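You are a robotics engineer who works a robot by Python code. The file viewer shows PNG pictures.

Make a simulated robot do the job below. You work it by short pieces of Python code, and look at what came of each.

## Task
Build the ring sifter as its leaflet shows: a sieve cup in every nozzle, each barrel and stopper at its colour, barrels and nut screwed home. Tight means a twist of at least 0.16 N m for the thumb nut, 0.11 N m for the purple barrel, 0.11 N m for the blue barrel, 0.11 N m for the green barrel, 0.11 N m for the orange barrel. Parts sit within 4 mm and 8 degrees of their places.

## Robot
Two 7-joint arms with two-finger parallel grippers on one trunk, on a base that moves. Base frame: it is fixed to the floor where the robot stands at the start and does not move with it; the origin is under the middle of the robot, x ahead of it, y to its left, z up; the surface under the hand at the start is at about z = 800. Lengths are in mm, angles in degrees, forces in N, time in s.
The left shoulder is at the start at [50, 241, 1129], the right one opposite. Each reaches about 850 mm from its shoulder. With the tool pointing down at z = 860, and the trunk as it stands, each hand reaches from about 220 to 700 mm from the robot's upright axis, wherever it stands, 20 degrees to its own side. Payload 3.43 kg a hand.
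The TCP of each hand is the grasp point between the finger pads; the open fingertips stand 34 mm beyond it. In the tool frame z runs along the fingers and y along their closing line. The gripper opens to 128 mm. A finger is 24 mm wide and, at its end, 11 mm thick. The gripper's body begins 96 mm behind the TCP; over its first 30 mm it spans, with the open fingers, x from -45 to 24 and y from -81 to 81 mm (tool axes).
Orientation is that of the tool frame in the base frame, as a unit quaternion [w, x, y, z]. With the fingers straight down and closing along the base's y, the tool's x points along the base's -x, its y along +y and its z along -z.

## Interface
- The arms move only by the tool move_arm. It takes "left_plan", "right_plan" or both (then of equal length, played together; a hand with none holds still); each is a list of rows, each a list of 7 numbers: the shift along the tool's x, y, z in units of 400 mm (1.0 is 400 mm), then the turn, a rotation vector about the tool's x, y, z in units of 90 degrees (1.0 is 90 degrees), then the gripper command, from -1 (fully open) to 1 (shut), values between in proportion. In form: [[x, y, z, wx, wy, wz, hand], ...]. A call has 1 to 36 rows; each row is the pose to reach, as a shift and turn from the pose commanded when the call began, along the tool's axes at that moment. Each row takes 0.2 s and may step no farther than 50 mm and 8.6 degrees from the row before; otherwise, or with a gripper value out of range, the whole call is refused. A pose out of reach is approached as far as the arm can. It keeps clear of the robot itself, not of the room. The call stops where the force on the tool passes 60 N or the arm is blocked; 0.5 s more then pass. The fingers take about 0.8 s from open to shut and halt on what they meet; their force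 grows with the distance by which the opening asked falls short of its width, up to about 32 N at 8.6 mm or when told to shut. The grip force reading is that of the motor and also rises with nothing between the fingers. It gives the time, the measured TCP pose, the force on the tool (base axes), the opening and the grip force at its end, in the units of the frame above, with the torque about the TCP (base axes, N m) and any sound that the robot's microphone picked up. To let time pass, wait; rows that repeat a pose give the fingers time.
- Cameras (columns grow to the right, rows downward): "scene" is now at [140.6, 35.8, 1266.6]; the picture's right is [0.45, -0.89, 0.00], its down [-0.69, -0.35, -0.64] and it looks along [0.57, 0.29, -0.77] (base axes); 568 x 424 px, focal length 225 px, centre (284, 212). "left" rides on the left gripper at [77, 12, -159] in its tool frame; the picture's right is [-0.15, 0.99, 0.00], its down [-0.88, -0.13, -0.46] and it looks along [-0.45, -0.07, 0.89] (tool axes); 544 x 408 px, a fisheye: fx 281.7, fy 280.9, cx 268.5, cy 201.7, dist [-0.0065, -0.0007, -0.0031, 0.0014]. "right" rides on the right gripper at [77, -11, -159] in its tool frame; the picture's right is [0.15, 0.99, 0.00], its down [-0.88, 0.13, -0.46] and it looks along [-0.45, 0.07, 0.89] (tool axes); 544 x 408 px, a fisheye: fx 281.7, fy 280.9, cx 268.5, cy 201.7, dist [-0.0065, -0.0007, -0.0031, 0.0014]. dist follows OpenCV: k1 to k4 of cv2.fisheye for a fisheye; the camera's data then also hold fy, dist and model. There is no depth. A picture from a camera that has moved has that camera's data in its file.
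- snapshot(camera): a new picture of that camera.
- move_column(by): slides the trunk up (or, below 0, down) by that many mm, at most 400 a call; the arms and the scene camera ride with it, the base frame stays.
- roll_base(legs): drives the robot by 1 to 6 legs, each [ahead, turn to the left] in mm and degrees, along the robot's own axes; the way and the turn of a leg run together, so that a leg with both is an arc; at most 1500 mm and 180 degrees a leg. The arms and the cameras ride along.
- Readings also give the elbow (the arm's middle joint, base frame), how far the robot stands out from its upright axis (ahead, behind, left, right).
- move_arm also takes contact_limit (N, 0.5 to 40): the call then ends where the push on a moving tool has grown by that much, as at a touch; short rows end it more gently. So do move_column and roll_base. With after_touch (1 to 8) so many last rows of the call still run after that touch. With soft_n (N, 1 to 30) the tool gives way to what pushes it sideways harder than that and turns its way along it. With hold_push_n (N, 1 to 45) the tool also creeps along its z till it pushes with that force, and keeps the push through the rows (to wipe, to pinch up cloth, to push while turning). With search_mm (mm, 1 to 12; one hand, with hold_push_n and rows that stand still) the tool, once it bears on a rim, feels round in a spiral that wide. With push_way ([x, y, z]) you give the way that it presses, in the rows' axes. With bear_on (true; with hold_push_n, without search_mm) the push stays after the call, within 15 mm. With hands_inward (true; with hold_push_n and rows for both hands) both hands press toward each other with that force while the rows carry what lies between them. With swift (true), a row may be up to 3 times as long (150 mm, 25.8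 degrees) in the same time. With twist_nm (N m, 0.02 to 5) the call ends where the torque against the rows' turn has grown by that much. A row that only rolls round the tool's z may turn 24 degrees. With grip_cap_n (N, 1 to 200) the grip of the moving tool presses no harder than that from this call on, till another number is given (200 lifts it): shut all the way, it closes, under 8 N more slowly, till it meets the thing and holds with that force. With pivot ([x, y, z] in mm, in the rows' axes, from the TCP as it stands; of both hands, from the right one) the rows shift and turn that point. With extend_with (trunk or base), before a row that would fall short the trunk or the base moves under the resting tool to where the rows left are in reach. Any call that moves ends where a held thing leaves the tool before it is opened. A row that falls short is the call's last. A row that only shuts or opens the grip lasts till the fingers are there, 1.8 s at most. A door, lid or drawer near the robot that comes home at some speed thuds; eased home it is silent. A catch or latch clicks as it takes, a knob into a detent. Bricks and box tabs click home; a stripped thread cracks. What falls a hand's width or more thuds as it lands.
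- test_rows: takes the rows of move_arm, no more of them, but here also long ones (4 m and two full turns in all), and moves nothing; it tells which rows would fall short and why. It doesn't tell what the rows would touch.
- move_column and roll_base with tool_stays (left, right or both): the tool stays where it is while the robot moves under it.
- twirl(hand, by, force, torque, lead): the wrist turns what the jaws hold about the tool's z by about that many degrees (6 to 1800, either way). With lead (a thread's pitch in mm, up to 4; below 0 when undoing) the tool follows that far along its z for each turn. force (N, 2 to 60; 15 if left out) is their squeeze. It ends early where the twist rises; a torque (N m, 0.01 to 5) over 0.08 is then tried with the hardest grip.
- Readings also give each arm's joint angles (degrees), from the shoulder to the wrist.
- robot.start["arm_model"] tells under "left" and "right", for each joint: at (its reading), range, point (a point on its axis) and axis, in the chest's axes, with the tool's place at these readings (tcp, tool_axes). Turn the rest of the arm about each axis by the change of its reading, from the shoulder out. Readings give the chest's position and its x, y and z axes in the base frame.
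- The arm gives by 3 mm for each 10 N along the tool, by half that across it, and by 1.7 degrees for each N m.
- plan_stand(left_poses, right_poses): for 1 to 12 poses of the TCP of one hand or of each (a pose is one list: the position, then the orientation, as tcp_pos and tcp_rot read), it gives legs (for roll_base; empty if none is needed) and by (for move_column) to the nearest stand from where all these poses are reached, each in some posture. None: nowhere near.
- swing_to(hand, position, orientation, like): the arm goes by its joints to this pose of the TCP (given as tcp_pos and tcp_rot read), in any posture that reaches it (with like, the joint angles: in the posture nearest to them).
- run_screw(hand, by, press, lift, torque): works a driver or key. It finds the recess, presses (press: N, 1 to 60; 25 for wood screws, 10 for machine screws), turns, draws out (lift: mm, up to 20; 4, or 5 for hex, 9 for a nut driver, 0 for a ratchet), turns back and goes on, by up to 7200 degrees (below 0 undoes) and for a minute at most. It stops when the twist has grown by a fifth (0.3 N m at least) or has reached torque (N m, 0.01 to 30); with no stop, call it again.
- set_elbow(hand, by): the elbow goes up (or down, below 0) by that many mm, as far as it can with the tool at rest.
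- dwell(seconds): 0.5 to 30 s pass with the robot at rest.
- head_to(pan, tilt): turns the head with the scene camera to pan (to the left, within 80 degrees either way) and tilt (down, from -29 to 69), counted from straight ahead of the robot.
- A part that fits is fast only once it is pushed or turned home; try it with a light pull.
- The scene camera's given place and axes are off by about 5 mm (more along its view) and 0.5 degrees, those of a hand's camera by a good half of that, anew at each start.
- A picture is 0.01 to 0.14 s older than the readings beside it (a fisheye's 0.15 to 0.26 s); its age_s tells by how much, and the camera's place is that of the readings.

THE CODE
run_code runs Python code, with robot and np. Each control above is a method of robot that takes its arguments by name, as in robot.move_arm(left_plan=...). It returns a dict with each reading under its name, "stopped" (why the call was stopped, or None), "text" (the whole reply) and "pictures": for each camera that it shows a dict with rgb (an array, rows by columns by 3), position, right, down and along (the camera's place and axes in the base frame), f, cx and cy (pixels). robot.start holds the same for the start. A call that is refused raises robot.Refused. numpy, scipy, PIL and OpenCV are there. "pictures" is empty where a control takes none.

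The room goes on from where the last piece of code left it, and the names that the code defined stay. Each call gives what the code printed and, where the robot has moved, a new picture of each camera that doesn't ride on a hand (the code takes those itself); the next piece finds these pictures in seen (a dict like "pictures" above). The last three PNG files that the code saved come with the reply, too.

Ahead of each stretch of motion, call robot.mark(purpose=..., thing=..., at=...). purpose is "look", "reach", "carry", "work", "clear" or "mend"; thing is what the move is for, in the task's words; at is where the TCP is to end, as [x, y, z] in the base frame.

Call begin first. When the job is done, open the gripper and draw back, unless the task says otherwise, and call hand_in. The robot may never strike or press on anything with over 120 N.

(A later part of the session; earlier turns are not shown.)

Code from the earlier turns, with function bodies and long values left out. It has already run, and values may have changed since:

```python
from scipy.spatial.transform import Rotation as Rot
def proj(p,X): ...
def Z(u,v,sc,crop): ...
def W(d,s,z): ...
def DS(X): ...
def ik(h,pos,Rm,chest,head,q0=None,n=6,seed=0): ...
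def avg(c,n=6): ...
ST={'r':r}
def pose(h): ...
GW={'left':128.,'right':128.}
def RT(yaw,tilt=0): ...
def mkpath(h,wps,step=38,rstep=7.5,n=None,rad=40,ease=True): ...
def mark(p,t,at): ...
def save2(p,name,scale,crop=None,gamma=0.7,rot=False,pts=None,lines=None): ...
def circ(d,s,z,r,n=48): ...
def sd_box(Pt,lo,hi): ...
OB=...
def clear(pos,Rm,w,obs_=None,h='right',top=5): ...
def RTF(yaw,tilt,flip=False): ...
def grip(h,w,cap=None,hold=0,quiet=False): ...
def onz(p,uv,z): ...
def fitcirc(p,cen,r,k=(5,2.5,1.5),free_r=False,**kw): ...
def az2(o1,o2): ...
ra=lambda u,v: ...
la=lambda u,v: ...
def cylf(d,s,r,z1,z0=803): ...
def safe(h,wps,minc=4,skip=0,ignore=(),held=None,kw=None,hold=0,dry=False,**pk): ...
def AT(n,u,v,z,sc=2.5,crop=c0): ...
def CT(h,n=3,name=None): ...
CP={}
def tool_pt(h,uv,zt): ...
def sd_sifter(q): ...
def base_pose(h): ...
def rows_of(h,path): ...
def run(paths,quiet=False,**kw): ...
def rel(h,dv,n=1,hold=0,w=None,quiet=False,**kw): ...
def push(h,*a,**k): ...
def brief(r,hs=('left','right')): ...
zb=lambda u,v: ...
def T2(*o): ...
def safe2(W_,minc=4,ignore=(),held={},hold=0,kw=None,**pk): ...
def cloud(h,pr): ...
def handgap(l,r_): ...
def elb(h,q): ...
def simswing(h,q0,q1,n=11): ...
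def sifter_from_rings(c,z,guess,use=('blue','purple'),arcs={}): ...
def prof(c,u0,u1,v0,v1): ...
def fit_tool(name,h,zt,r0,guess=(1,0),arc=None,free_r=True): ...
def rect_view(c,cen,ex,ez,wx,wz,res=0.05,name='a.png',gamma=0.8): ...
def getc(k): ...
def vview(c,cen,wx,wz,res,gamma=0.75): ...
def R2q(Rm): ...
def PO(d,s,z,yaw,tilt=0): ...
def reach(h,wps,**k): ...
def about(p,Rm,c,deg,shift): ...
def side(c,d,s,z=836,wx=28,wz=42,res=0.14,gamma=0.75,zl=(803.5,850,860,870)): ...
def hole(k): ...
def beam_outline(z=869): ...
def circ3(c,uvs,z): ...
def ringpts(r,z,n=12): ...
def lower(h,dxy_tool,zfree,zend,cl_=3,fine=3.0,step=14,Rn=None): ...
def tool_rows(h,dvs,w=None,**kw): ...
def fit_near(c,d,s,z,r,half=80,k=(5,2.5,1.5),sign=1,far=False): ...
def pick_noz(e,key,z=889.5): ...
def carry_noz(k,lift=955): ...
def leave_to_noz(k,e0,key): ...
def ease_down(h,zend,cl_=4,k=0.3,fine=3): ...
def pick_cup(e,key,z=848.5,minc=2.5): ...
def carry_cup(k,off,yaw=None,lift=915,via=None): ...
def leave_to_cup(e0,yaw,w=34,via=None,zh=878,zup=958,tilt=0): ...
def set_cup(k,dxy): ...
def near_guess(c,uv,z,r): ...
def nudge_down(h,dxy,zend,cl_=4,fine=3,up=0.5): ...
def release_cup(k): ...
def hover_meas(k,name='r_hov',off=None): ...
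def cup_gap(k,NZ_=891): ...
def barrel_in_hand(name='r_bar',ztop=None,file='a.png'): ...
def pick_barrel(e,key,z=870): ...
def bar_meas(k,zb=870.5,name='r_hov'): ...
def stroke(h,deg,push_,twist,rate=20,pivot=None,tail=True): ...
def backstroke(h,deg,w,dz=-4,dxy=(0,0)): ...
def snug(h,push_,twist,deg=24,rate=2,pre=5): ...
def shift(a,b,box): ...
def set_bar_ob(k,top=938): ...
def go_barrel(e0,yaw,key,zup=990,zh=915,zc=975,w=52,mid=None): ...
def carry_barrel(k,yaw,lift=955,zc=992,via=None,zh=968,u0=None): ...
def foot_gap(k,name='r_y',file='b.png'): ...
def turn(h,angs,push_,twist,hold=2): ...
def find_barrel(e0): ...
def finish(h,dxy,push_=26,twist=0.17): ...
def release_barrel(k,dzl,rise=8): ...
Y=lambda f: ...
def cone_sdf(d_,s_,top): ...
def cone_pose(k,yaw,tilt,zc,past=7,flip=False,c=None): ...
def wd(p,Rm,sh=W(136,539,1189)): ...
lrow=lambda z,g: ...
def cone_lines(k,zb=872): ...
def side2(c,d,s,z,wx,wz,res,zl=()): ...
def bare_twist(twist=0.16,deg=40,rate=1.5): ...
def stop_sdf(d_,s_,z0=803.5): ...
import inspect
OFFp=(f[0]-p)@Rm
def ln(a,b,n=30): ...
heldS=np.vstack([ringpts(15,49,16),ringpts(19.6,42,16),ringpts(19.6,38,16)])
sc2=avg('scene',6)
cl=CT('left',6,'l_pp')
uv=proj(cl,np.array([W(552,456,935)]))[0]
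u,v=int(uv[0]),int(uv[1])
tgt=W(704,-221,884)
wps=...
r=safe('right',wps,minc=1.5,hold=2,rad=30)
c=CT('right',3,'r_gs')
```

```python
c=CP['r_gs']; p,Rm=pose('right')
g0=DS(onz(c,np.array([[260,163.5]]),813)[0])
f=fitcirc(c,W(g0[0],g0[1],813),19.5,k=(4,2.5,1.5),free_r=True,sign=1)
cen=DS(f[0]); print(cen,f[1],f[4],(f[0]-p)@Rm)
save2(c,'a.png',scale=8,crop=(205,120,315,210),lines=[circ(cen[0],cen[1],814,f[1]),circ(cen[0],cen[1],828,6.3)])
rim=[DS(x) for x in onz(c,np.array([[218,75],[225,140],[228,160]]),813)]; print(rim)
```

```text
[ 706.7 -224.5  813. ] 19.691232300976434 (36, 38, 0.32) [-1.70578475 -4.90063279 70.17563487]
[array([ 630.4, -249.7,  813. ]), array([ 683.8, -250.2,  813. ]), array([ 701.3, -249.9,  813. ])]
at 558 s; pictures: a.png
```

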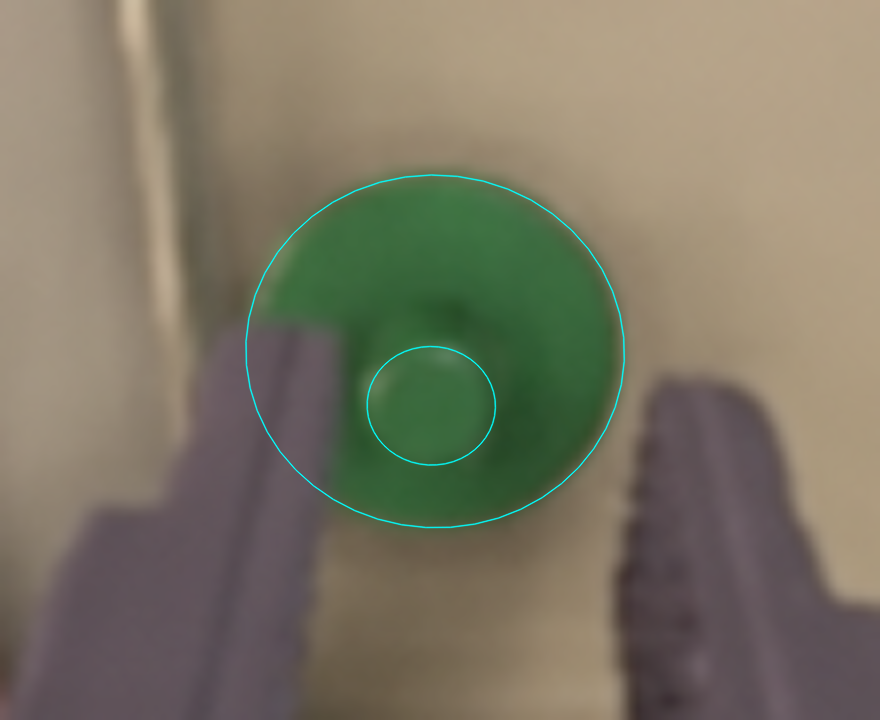

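```python
OB['gstop']=stop_sdf(705.5,-224.3)
tgt=W(705.4,-224.4,852.3)
r=safe('right',[(W(705.5,-224,868),RT(-12,0),None),(tgt,RT(-12,0),None)],minc=1.5,hold=1,kw=dict(contact_limit=5))
r=grip('right',0,cap=18,hold=2)
c=CT('right',3,'r_gs_held'); p,Rm=pose('right')
cp=DS(c['position']); a=np.degrees(np.arctan2(cp[1]+224,cp[0]-705))
f=fitcirc(c,p+Rm@OFFp,19.5,k=(4,2.5,1.5),sign=1,arc=[(a-45,a+45),(a+180-22,a+180+22)],n=96)
OFFg=(f[0]-p)@Rm; print(DS(f[0]),f[4], 'tool', OFFg)
cen=DS(f[0])
save2(c,'a.png',scale=8,crop=(215,125,325,215),lines=[circ(cen[0],cen[1],814,19.5),circ(cen[0],cen[1],828,6.3)])
save2(c,'b.png',scale=2)
```

```text
clear (4.1, 'fL', 'gstop', 2) rows 3 
right DS [ 703.9 -223.1  852.8] yaw -12.0 tilt 0.4 F [-0.6  1.2 -0.3]  T [0.01, -0.02, -0.02] w 26.5 ff 0.2 q [72.3, 63.4, -79.9, 47.9, 88.3, -80.4, 6.0]
  t 559.9 stopped:  []
right DS [ 703.9 -222.9  852.6] yaw -12.0 tilt 0.2 F [-0.7  0.9  0.4] [0.03, -0.06, -0.01] T [-0.01, 0.0, 0.0] w 12.9 ff 16.1 q [72.4, 63.3, -80.0, 48.0, 87.8, -80.5, 6.3]
  t 561.4 stopped:  []
[ 705.3 -223.4  813.7] (34, 35, 0.43) tool [-1.48648311  0.00256212 38.89898932]
at 561 s; pictures: scene, a.png, b.png
```

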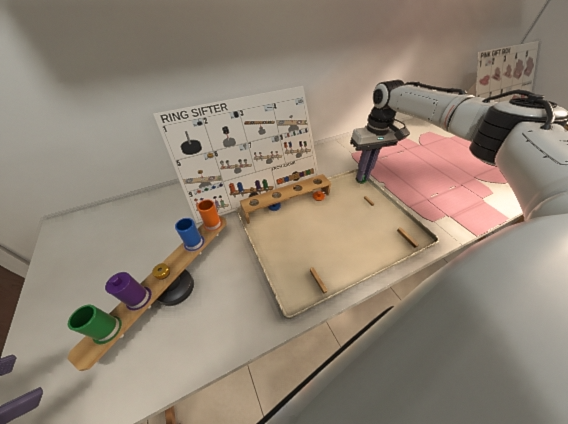

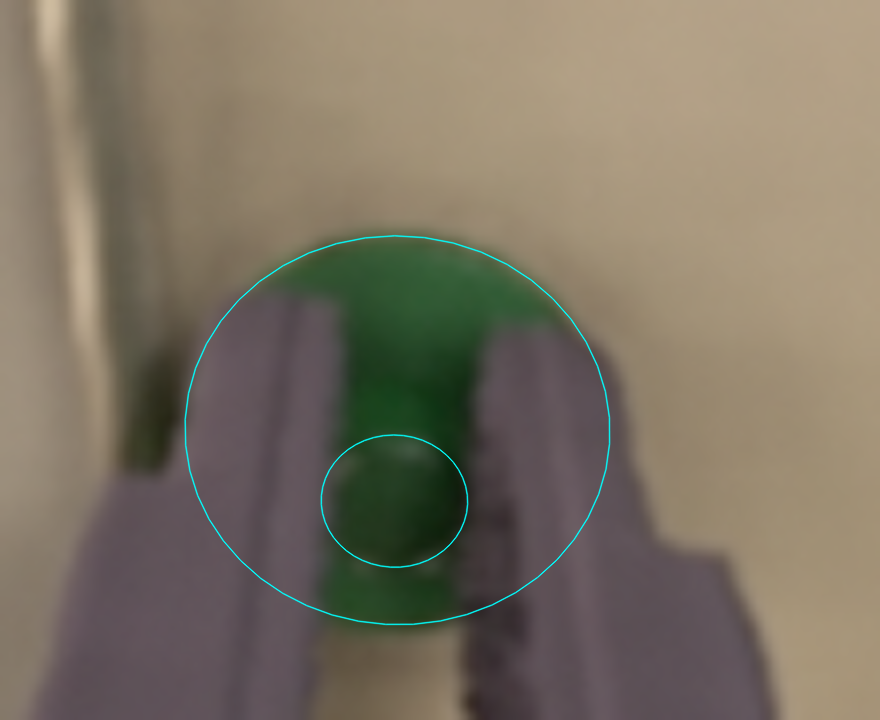

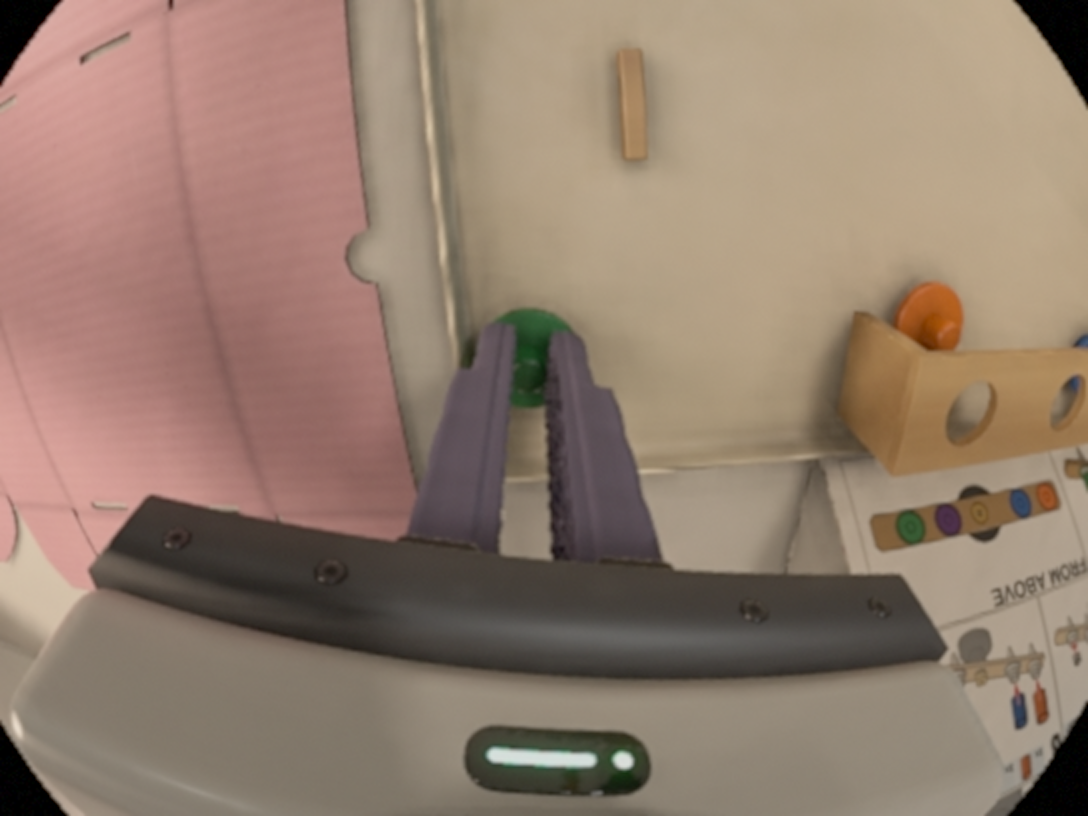

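```python
OB.pop('gstop',None)
tg=np.array([516.0,509.8])-1.5*np.array([np.cos(np.radians(35)),np.sin(np.radians(35))])
tgt=W(tg[0],tg[1],1000)
for z in (1010,978): print(handgap((pose('left')[0],pose('left')[1],66),(W(tg[0],tg[1],z),RT(35,0),28)))
mark('carry','green stopper',W(tg[0],tg[1],981))
wps=[(W(700,-218,895),RT(-10,0),None),(W(560,200,1010),RT(20,0),None),(W(510,470,1018),RT(35,0),None),(W(tg[0],tg[1]-3,1012),RT(35,0),None),(tgt,RT(35,0),None)]
r=safe('right',wps,minc=4,skip=1,held=heldS,hold=2)
c=CT('right',3,'r_gp1')
save2(c,'a.png',scale=12,crop=(230,115,305,210),gamma=0.6)
print(DS(pose('right')[0]))
```

```text
78.6
62.8
clear (11.0, 'held', 'ng', 23) rows 24 
right DS [ 515.   508.5 1000. ] yaw 35.0 tilt 0.3 F [ 0.4 -0.6 -0.1] [-0.28, 0.0, -0.3] T [0.0, 0.04, -0.03] w 12.9 ff 16.3 q [92.0, -14.5, -81.4, 64.2, 88.4, -97.8, 54.0]
  t 566.7 stopped:  []
[ 515.   508.5 1000. ]
at 567 s; pictures: scene, a.png
```

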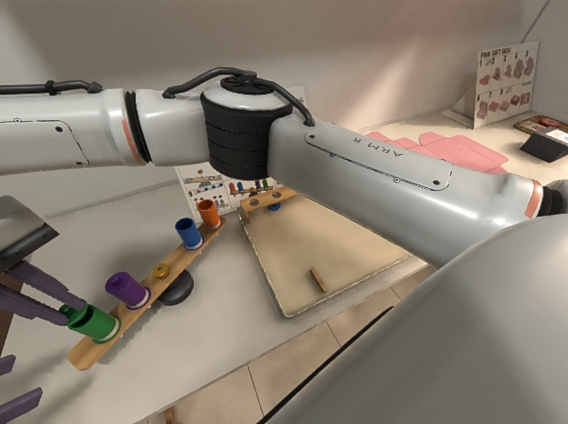

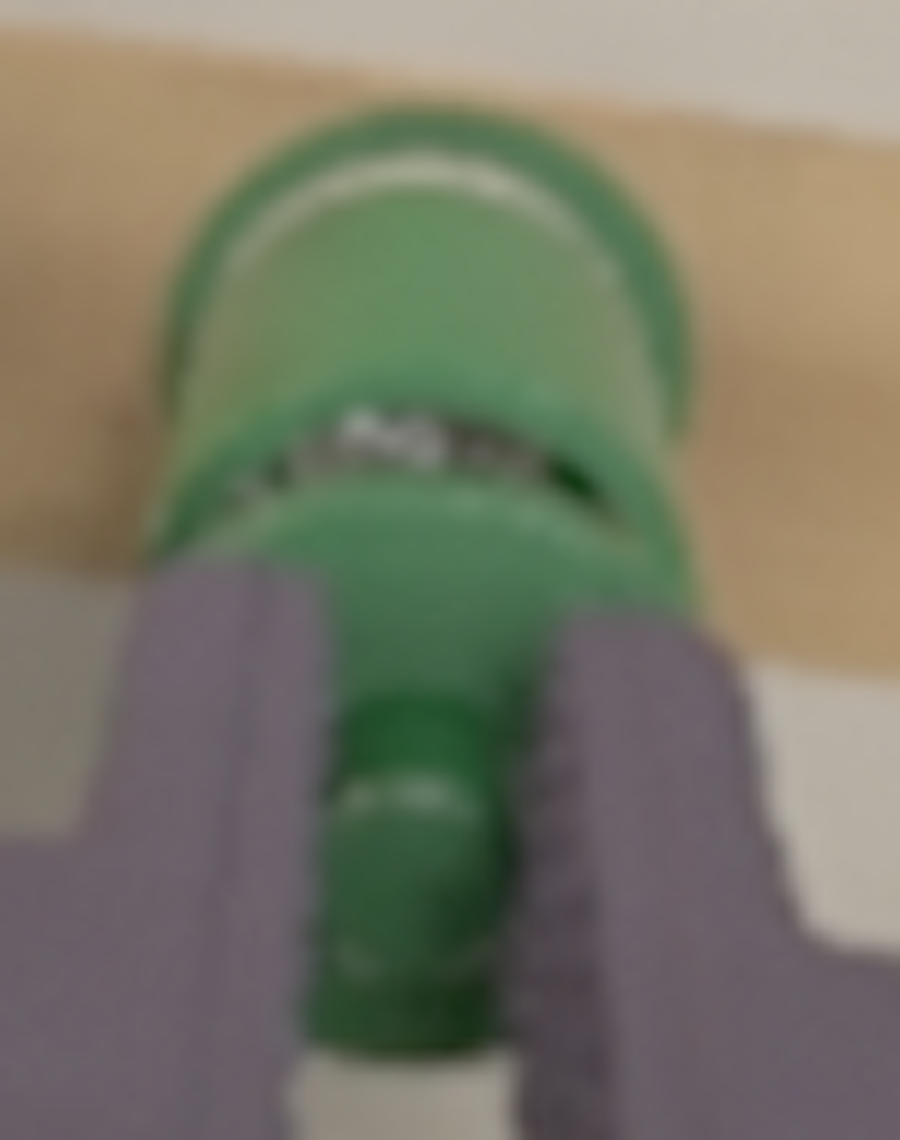

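```python
r=nudge_down('right',[0.8,0.3],980.3,cl_=2.5,fine=3,up=-2)
r=robot.dwell(seconds=0.5); ST['r']=r; brief(r,('right',))
c=CT('right',3,'r_gp2')
save2(c,'a.png',scale=8,crop=(215,115,320,210),gamma=0.6)
cl=CT('left',6,'l_gp')
uv=proj(cl,np.array([W(516,509,935)]))[0]; u,v=int(uv[0]),int(uv[1])
save2(cl,'b.png',scale=10,crop=(max(u-45,0),max(v-45,0),u+45,v+45),gamma=0.55)
```

```text
right DS [514.3 509.4 979.8] yaw 35.0 tilt 0.3 F [ 0.8 -0.3 -0.4]  T [0.0, 0.01, -0.02] w 12.9 ff 16.1 q [91.0, -14.2, -84.0, 64.8, 88.6, -95.4, 54.4]
  t 568.8 stopped:  []
right DS [514.3 509.4 979.8] yaw 35.0 tilt 0.3 F [-0.1  0.3  0.6] [0.32, -0.16, 0.09] T [0.01, -0.02, -0.03] w 12.9 ff 16.4 q [91.0, -14.2, -84.0, 64.9, 88.6, -95.4, 54.4]
  t 569.3 stopped:  []
at 569 s; pictures: scene, a.png, b.png
```

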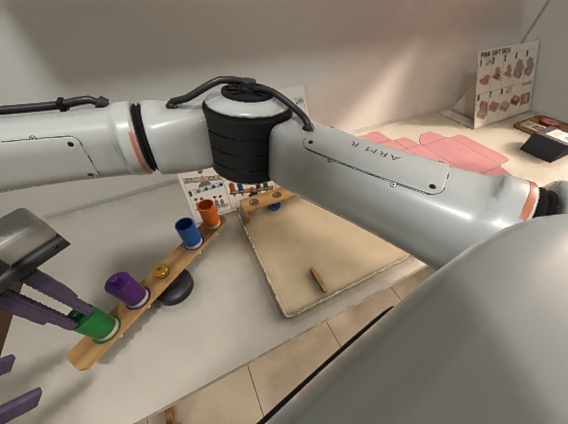

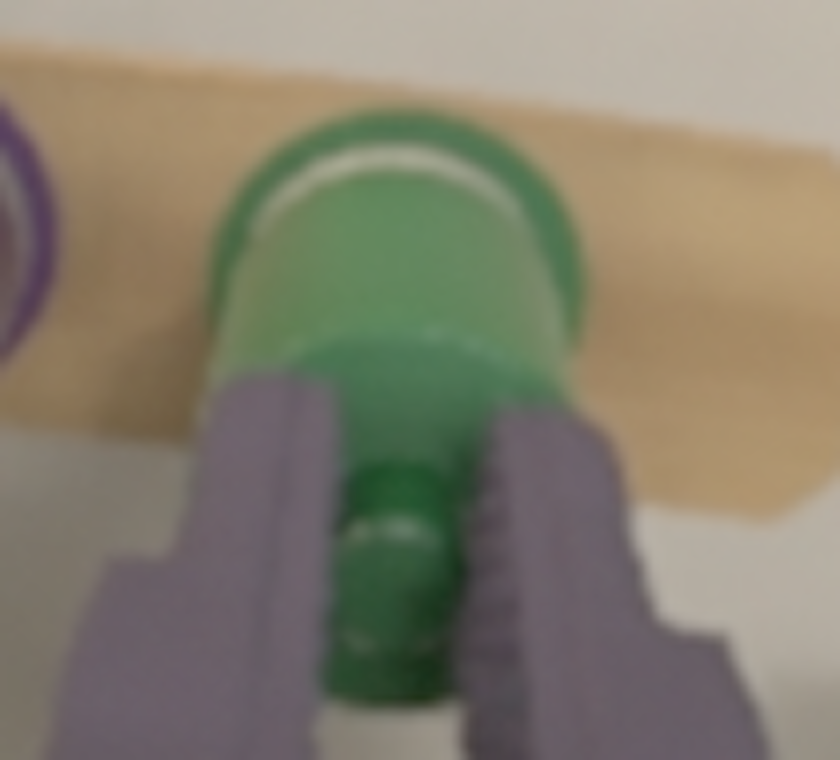

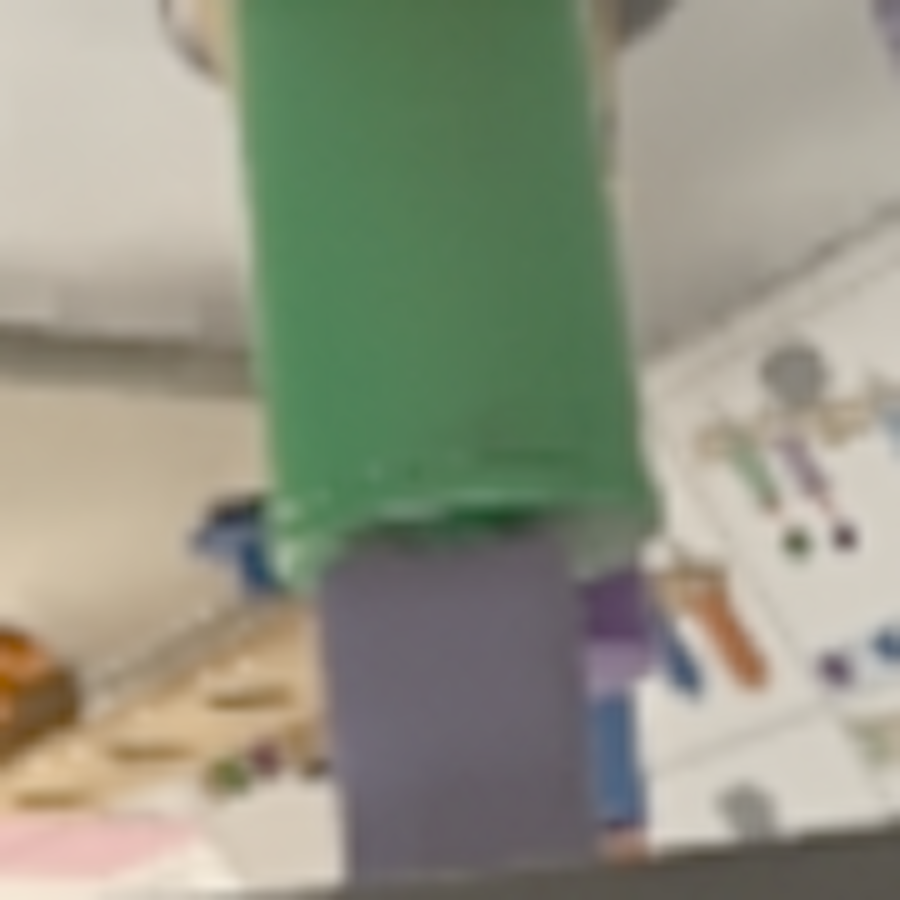

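```python
save2(CP['r_gs_held'],'a.png',scale=8,crop=(410,130,544,245),gamma=0.7)
save2(CP['r_gs'],'b.png',scale=8,crop=(395,115,544,225),gamma=0.7)
save2(CP['r_ps_held'],'c.png',scale=10,crop=(130,205,225,280),gamma=0.7)
```

```text
at 569 s; pictures: a.png, b.png, c.png
```

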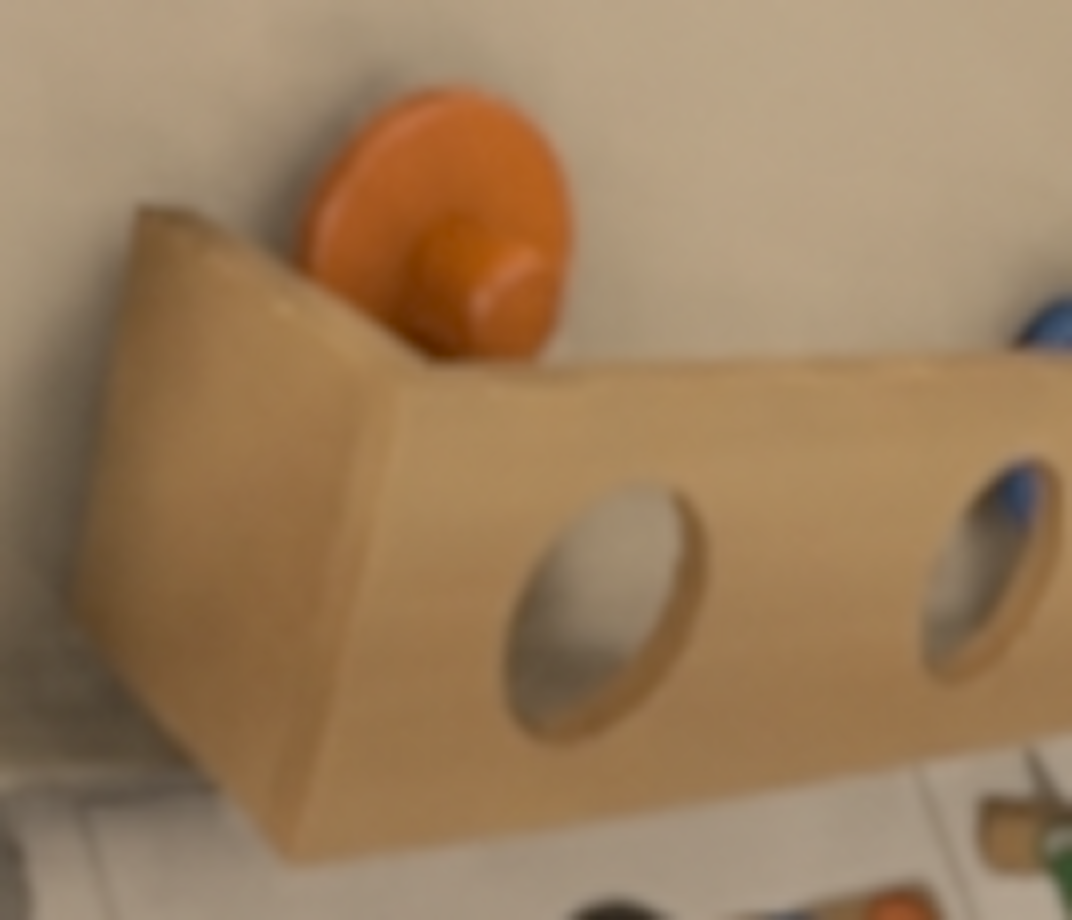

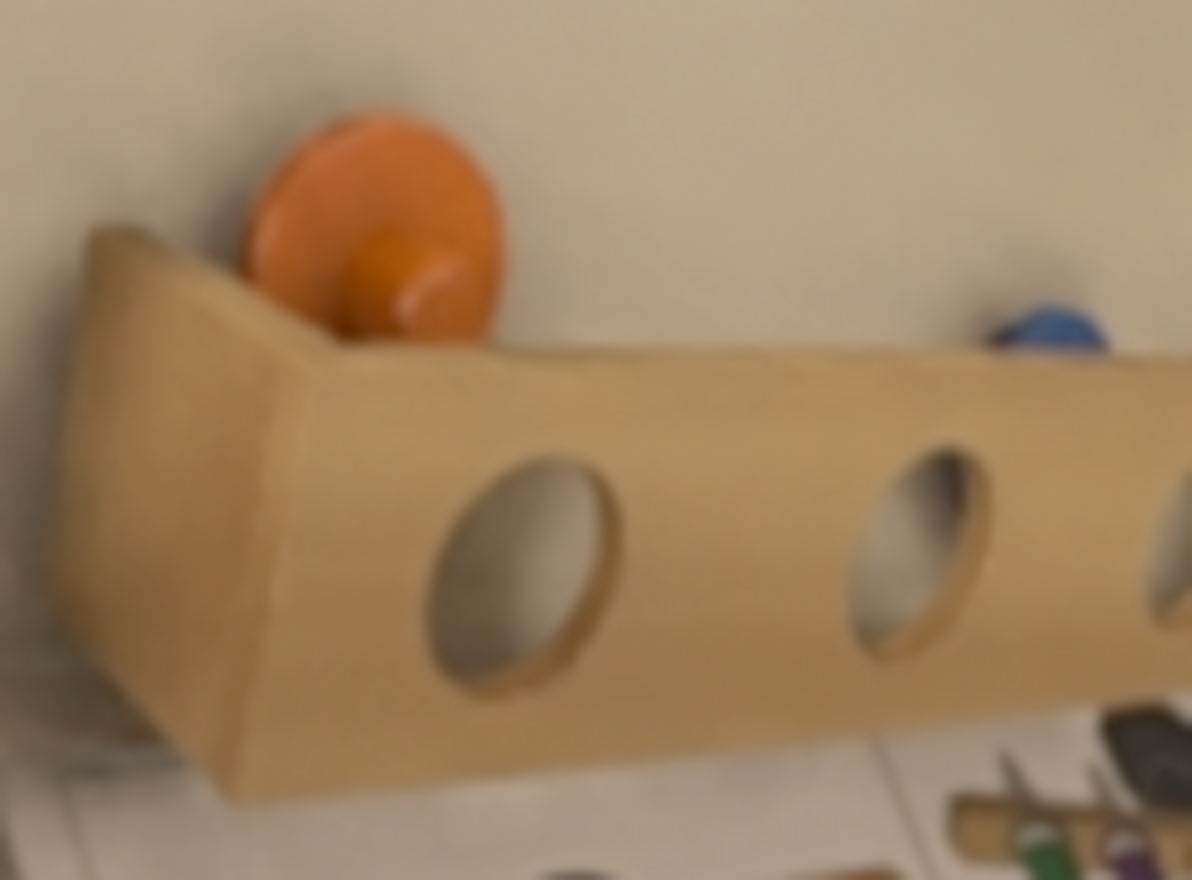

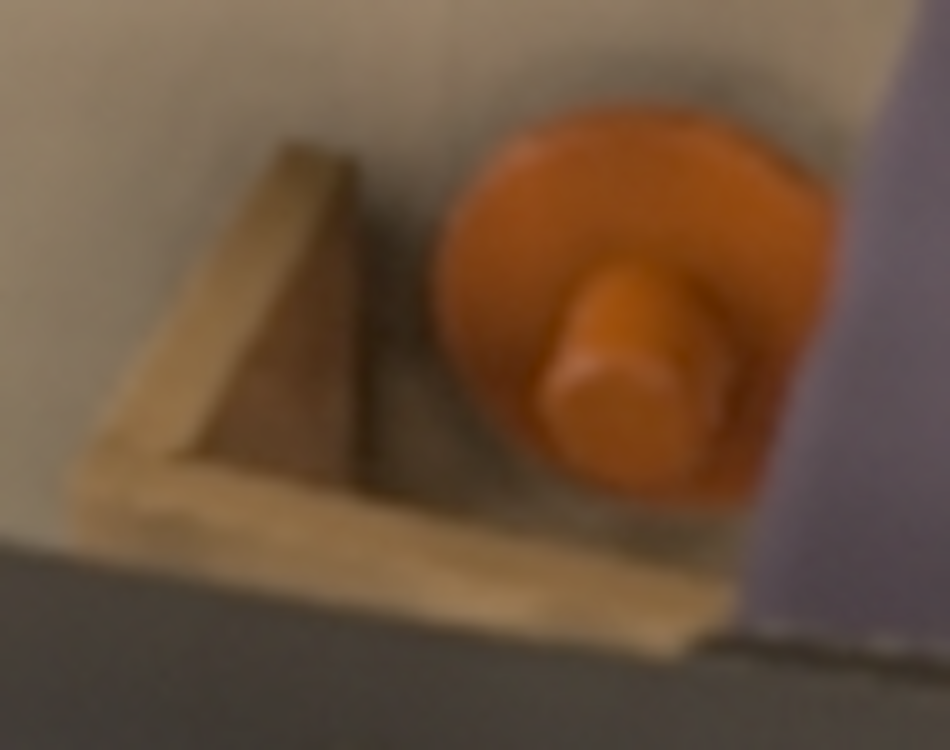

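```python
def pt(c,u,v,sc,crop,z): return DS(onz(c,np.array([Z(u,v,sc,crop)]),z)[0])
A=(CP['r_gs_held'],8,(410,130,544,245)); B=(CP['r_gs'],8,(395,115,544,225)); C=(CP['r_ps_held'],10,(130,205,225,280))
for nm,(c,sc,cr),P_ in [('gs_held',A,dict(knob=(515,305,828),legfoot_o=(138,206,803.5),legfoot_i=(192,210,803.5),top_fr=(408,390,853),top_br=(290,865,853),under=(435,360,847.6),under2=(1000,352,847.6),hole=(605,612,853))),
                        ('gs',B,dict(knob=(440,300,828),legfoot_o=(95,228,803.5),top_fr=(315,365,853),top_br=(238,803,853),under=(345,343,847.6),under2=(1100,352,847.6),hole=(525,577,853))),
                        ('ps_held',C,dict(knob=(618,425,828),legfoot_o=(285,143,803.5),legfoot_i=(357,160,803.5),under=(185,455,847.6),under2=(730,585,847.6),top_fr=(72,480,853)))]:
    print(nm,{k:tuple(np.round(pt(c,u,v,sc,cr,z)[:2],1)) for k,(u,v,z) in P_.items()})
for nm,g in [('r_gs_held',(696,-52)),('r_gs',(696,-52)),('r_ps_held',(694,-50))]:
    print(nm,fit_near(CP[nm],g[0],g[1],812,19.6,half=90,k=(3,2,1.5),sign=0))
```

```text
gs_held {'knob': (np.float64(697.3), np.float64(-53.6)), 'legfoot_o': (np.float64(695.5), np.float64(-88.3)), 'legfoot_i': (np.float64(696.0), np.float64(-81.3)), 'top_fr': (np.float64(694.6), np.float64(-87.1)), 'top_br': (np.float64(744.2), np.float64(-86.9)), 'under': (np.float64(694.3), np.float64(-80.1)), 'under2': (np.float64(695.0), np.float64(9.5)), 'hole': (np.float64(719.0), np.float64(-53.8))}
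gs {'knob': (np.float64(697.5), np.float64(-55.2)), 'legfoot_o': (np.float64(696.9), np.float64(-89.0)), 'top_fr': (np.float64(695.3), np.float64(-88.5)), 'top_br': (np.float64(744.4), np.float64(-88.0)), 'under': (np.float64(695.1), np.float64(-81.5)), 'under2': (np.float64(695.7), np.float64(47.8)), 'hole': (np.float64(719.7), np.float64(-55.3))}
ps_held {'knob': (np.float64(695.9), np.float64(-50.8)), 'legfoot_o': (np.float64(693.0), np.float64(-87.6)), 'legfoot_i': (np.float64(693.1), np.float64(-80.8)), 'under': (np.float64(692.2), np.float64(-80.8)), 'under2': (np.float64(692.7), np.float64(-38.1)), 'top_fr': (np.float64(692.5), np.float64(-88.0))}
r_gs_held (array([695.8, -50.5, 812. ]), (19, 22, 0.47))
r_gs (array([698.1, -52.7, 812. ]), (17, 19, 0.48))
r_ps_held (array([695.2, -50.4, 812. ]), (19, 20, 0.13))
at 569 s; pictures: none, as the robot has not moved
```

```python
chest=np.array(ST['r']['chest position']); q0=np.array(ST['r']['right_joint angles'])
def flat(d,s,z,yaw,tilt,flip=True):
    """TCP pose whose lowest real fingertip corner (mid between fingers) is at (d,s,z)"""
    R_=RTF(yaw,tilt,flip); return W(d,s,z)-R_@np.array([-12 if flip else 12,0,35.5]),R_
for nm,a in [('orange',(699,-52.5,817,0,78)),('blue',(719.5,91,816,0,79)),('o place',(678,283,945,35,78)),('b place',(640,337,945,35,79))]:
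    p_,R_=flat(*a); print(nm,DS(p_))
    for e,q in ik('right',p_,R_,chest,23.6,None,n=8)[:8]: print('   ',e,q)
```

```text
orange [666.8 -52.5 836.1]
    0.0 [ -8.  71. -41. 109. 124.  50. 126.]
    0.0 [  64.  -21.  126.  109. -151.   91. -119.]
    0.0 [ -24.   17.   17.  109. -162.   12.    4.]
    0.0 [ -20.    8.   23.  109. -137.   17.  -29.]
    0.0 [ -13.   -5.   34.  109. -124.   30.  -55.]
    0.0 [ -5.  73. -45. 109. -56. -51. -53.]
    0.0 [ 40.  77. -97. 109. -52. -61. -44.]
    0.1 [ -11.   -9.   38.  109. -123.   33.  -59.]
blue [686.9  91.  834.6]
    0.0 [ 27.  55. -76. 109. 135.  68. 111.]
    0.0 [ -15.    9.   -4.  110.  -40.  -22. -131.]
    0.0 [ -13.  -15.   14.  110. -162.   16.  -29.]
    0.0 [ -12.  -17.   16.  110. -157.   17.  -36.]
    0.0 [ -11.  -21.   20.  110. -147.   19.  -49.]
    0.0 [  5.  48. -47. 110. -50. -56. -82.]
    0.0 [ 33.  56. -83. 110. -43. -70. -67.]
    42.3 [  78.  -21.  145.  105. -160.   94. -140.]
o place [651.6 264.5 964.1]
    0.0 [ 53.  58. -87. 128. -25. -47. -88.]
    0.0 [  -5.  -21.    6.  128. -150.   59.  -47.]
    0.0 [  11.   42.  -36.  128.   -4.  -38. -135.]
    0.0 [  -3.   16.  -14.  128. -162.   42.   -1.]
    0.0 [  -3.   16.  -14.  128. -162.   42.   -1.]
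    0.0 [  -6.   -7.   -1.  128. -152.   51.  -31.]
    0.0 [  31.   54.  -61.  128.  -18.  -42. -106.]
    0.0 [ 63.  58. -97. 128. -27. -49. -82.]
b place [613.3 318.3 963.6]
    0.0 [  62.   46. -100.  130.  -27.  -63.  -85.]
    0.0 [ -14.  -21.   -8.  130. -160.   48.  -41.]
    0.0 [   8.   30.  -41.  130.  -14.  -45. -139.]
    0.0 [ -13.  -16.  -11.  130. -162.   47.  -34.]
    0.0 [ -13.  -16.  -11.  130. -162.   47.  -34.]
    0.0 [ -14.  -20.   -9.  130. -160.   48.  -40.]
    0.0 [  26.   42.  -61.  130.  -23.  -51. -114.]
    0.0 [ 56.  47. -94. 130. -27. -61. -89.]
at 569 s; pictures: none, as the robot has not moved
```

```python
def RR(yaw,tilt,roll): return RT(yaw,tilt)@Rot.from_euler('z',roll,degrees=True).as_matrix()
OB['sg_']=stop_sdf(516,509.8,931)
OB['ostop']=stop_sdf(696.7,-52.5); OB['bstop']=stop_sdf(717,91)
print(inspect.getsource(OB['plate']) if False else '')
for k in ('plate','leg','legR'):
    g=np.array([[d,s,z] for d in np.arange(680,760,1.) for s in (-90,-88,-86,-84,-82,-80,0,176,178,180,182,184,186,188,190) for z in (820,846,848,850,852,854)])
    ins=g[OB[k](g)<=0]; print(k,ins.min(0) if len(ins) else None,ins.max(0) if len(ins) else None)
pre,Rpre=flat(660,-52.5,828,0,78)
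for sg in (-1,1):
    wps=[(W(514,508,1015),RT(35,0),26),(W(540,330,1030),RR(25,18,sg*35),None),(W(575,110,975),RR(12,45,sg*100),None),(W(600,-25,900),RR(3,70,sg*160),None),(pre,Rpre,None)]
    pth=mkpath('right',wps); print(sg,len(pth),robot.test_rows(right_plan=rows_of('right',pth))['text'][:300])
    q=q0.copy()
    for i,(a,b,w) in enumerate(pth):
        e,q=ik('right',a,b,chest,23.6,q,n=1)[0]
        if i%4==0 or i==len(pth)-1: print('  ',i,e,q)
```

```text
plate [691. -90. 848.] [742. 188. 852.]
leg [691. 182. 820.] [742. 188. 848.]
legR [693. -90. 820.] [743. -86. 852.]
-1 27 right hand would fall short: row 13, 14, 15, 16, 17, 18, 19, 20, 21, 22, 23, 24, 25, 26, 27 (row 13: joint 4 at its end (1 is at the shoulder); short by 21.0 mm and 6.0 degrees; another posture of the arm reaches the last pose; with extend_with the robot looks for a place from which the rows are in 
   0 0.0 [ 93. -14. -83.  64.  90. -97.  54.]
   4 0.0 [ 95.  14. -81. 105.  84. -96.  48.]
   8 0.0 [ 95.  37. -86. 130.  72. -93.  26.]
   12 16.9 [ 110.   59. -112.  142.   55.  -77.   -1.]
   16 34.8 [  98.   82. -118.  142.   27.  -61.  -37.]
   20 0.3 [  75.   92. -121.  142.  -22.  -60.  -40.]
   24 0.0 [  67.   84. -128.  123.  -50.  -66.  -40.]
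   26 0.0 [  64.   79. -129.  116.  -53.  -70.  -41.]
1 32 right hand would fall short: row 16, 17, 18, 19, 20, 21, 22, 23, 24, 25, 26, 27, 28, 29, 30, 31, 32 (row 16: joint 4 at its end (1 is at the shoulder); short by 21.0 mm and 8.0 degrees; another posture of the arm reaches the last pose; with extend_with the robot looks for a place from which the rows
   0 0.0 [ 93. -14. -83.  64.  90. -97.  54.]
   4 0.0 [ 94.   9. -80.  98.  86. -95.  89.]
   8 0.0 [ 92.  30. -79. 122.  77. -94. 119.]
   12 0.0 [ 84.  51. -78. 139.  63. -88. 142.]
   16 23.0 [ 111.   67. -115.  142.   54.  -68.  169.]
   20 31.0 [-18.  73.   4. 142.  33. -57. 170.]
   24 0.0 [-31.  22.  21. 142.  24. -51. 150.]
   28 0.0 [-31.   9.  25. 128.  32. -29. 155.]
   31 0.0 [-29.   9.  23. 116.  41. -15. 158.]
at 569 s; pictures: scene
```

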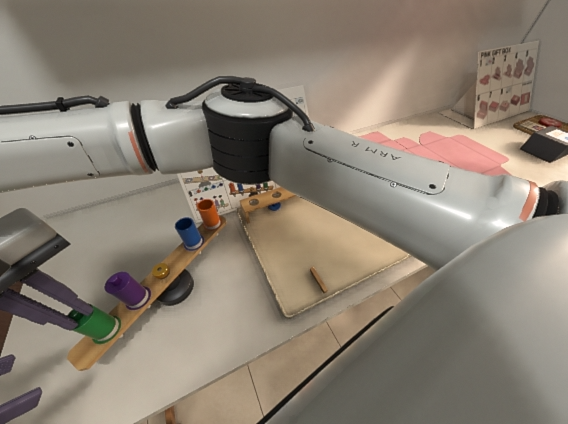

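```python
OB['plate']=lambda p:sd_box(p,(692.5,-89,847.6),(745,188,853)) if False else OB_plate(p)
```

```text
at 569 s; pictures: none, as the robot has not moved
```

```python
def sdb(p,lo,hi):
    lo=np.array(lo,float);hi=np.array(hi,float); q=np.abs(p-(lo+hi)/2)-(hi-lo)/2
    return np.linalg.norm(np.maximum(q,0),axis=1)+np.minimum(q.max(1),0)
OB['plate']=lambda p:sdb(p,(693.5,-89,847.6),(745,188,853))
OB['legR']=lambda p:sdb(p,(693.5,-89,803),(745,-81,853))
pre,Rpre=flat(660,-52.5,826,0,78)
wps=[(W(514,508,1015),RT(35,0),26),(W(600,330,1035),RR(22,15,-38),None),(W(655,120,975),RR(10,42,-105),None),(W(648,-15,900),RR(3,66,-158),None),(pre,Rpre,None)]
pth=mkpath('right',wps); print(len(pth),robot.test_rows(right_plan=rows_of('right',pth))['text'][:600])
q=q0.copy()
for i,(a,b,w) in enumerate(pth):
    e,q=ik('right',a,b,chest,23.6,q,n=1)[0]
    if i%3==0 or i==len(pth)-1: print('  ',i,e,q,DS(a),clear(a,b,27,OB,'right',top=1))
```

```text
27 every row is in reach
   0 0.0 [ 93. -14. -83.  64.  90. -97.  54.] [ 514.2  508.5 1000.1] [(12.5, 'fR', 'sg_')]
   3 0.0 [ 95.   4. -82.  86.  87. -97.  45.] [ 555.7  421.7 1024.7] [(34.0, 'fL', 'sp_')]
   6 0.0 [ 95.  24. -82. 103.  82. -94.  28.] [ 598.4  328.9 1031.3] [(59.8, 'fR', 'nb')]
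   9 0.0 [ 95.  38. -87. 116.  72. -90.   8.] [ 621.   249.8 1012.1] [(49.2, 'fL', 'no')]
   12 0.0 [ 94.  54. -94. 128.  57. -81. -13.] [640.5 175.5 990.9] [(73.5, 'fR', 'no')]
   15 0.0 [  91.   70. -101.  134.   40.  -69.  -34.] [653.1 109.  967.8] [(80.3, 'fL', 'plate')]
   18 0.0 [  85.   79. -110.  136.   14.  -62.  -44.] [651.5  51.7 937. ] [(52.3, 'fL', 'plate')]
   21 0.0 [  77.   87. -118.  131.  -18.  -53.  -46.] [647.9  -1.8 905.8] [(30.2, 'fL', 'plate')]
   24 0.0 [  67.   82. -126.  121.  -47.  -64.  -41.] [633.8 -41.2 861.6] [(25.6, 'fL', 'plate')]
   26 0.0 [  63.   79. -128.  116.  -53.  -70.  -41.] [627.8 -52.5 845.1] [(17.6, 'body', 'floor')]
at 569 s; pictures: scene
```

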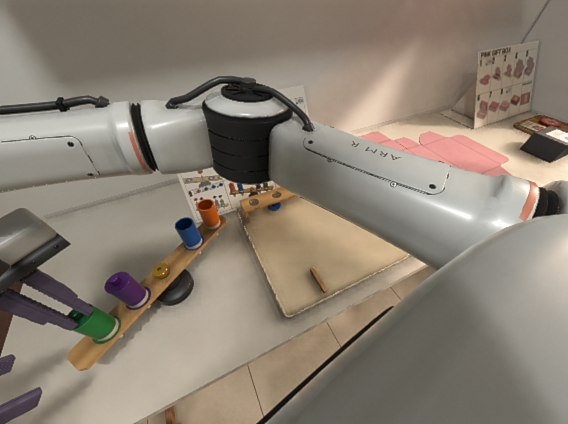

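```python
mark('clear','green stopper',W(514,508,1015))
r=grip('right',26)
pre,Rpre=flat(668,-52.5,822,0,78)
mark('reach','orange stopper',flat(699,-52.5,817,0,78)[0])
wps=[(W(514,508.5,1018),RT(35,0),26),(W(600,330,1035),RR(22,15,-38),None),(W(655,120,975),RR(10,42,-105),None),(W(645,-20,895),RR(3,67,-160),None),(pre,Rpre,None)]
r=safe('right',wps,minc=1.5,hold=2,rad=30)
c=CT('right',4,'r_os1')
save2(c,'a.png',scale=2)
print(ST['r']['right_elbow'],DS(np.array(ST['r']['right_elbow'])))
```

```text
right DS [514.3 509.4 979.8] yaw 35.0 tilt 0.3 F [ 0.2  1.1 -0.6] [-0.09, 0.09, 0.08] T [0.04, 0.02, 0.04] w 25.5 ff 0.0 q [91.0, -14.2, -84.0, 64.9, 88.6, -95.4, 54.4]
  t 570.1 stopped:  []
clear (6.4, 'fR', 'sg_', 0) rows 27 
right DS [636.7 -53.7 842.3] yaw 179.9 tilt 78.2 F [ 0.4 -0.3  0.6] [0.26, -0.13, -0.17] T [-0.03, -0.01, 0.0] w 25.5 ff 0.1 q [55.5, 78.0, -119.1, 113.6, -53.5, -68.1, -40.9]
  t 576.2 stopped:  []
[371.2, -138.3, 1130.1] [ 329.4 -220.  1130.1]
at 576 s; pictures: scene, a.png
```

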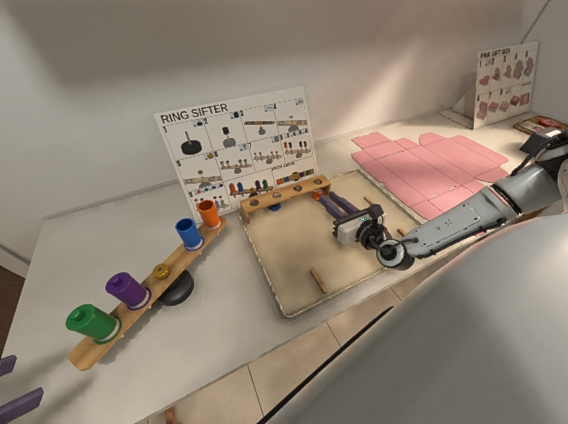

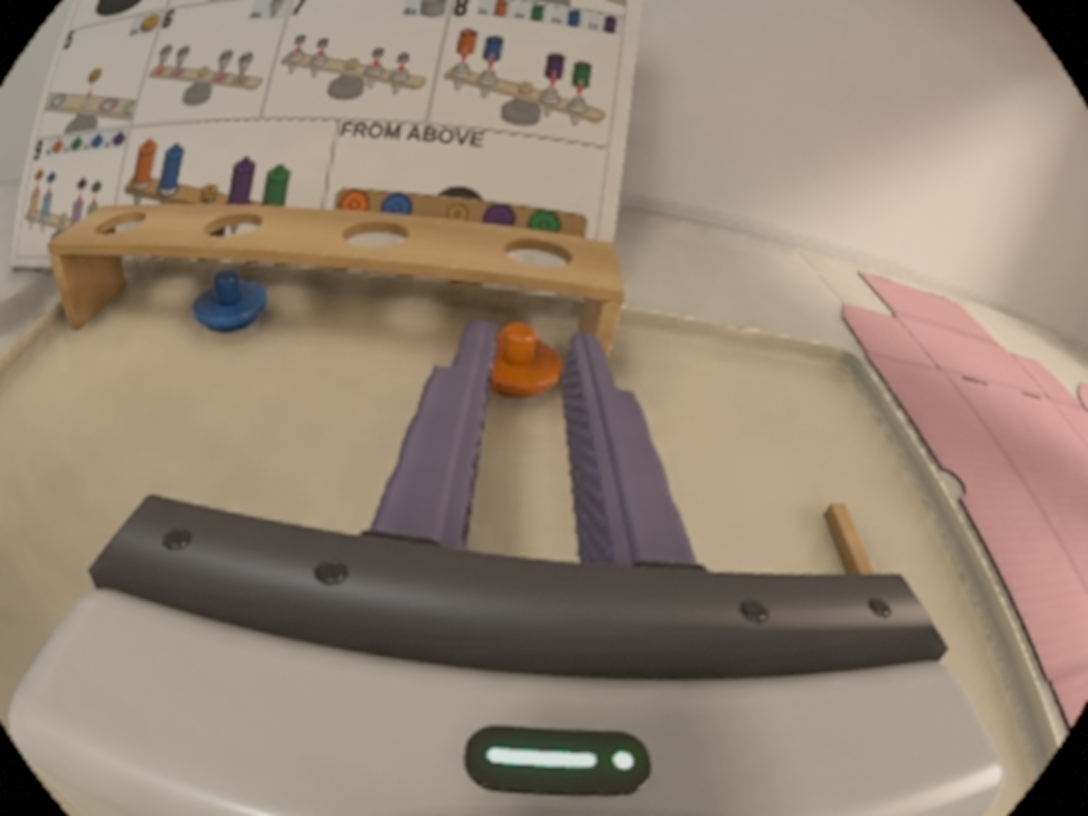

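```python
c=CP['r_os1']; p,Rm=pose('right'); print(DS(c['position']))
def stoplines(d,s,z0=803.5): return [circ(d,s,z0+10.5,19.5),circ(d,s,z0+7,19.5),circ(d,s,z0+24.5,6.3),circ(d,s,z0,15)]
def rack(e=694.): return [ln((e,-88,847.6),(e,187,847.6)),ln((e,-88,853),(e,187,853)),ln((e+50,-88,853),(e+50,187,853)),ln((e,-88,803.5),(e,-88,853)),ln((e,-81,803.5),(e,-81,847.6)),ln((e,187,803.5),(e,187,853)),ln((e,180,803.5),(e,180,847.6))]
save2(c,'a.png',scale=11,crop=(220,110,325,205),lines=stoplines(696.7,-52.5)+rack())
save2(c,'b.png',scale=11,crop=(220,110,325,205))
save2(c,'c.png',scale=8,crop=(15,95,150,180),lines=stoplines(717,91)+rack())
```

```text
[503.9 -44.9 952.9]
at 576 s; pictures: a.png, b.png, c.png
```

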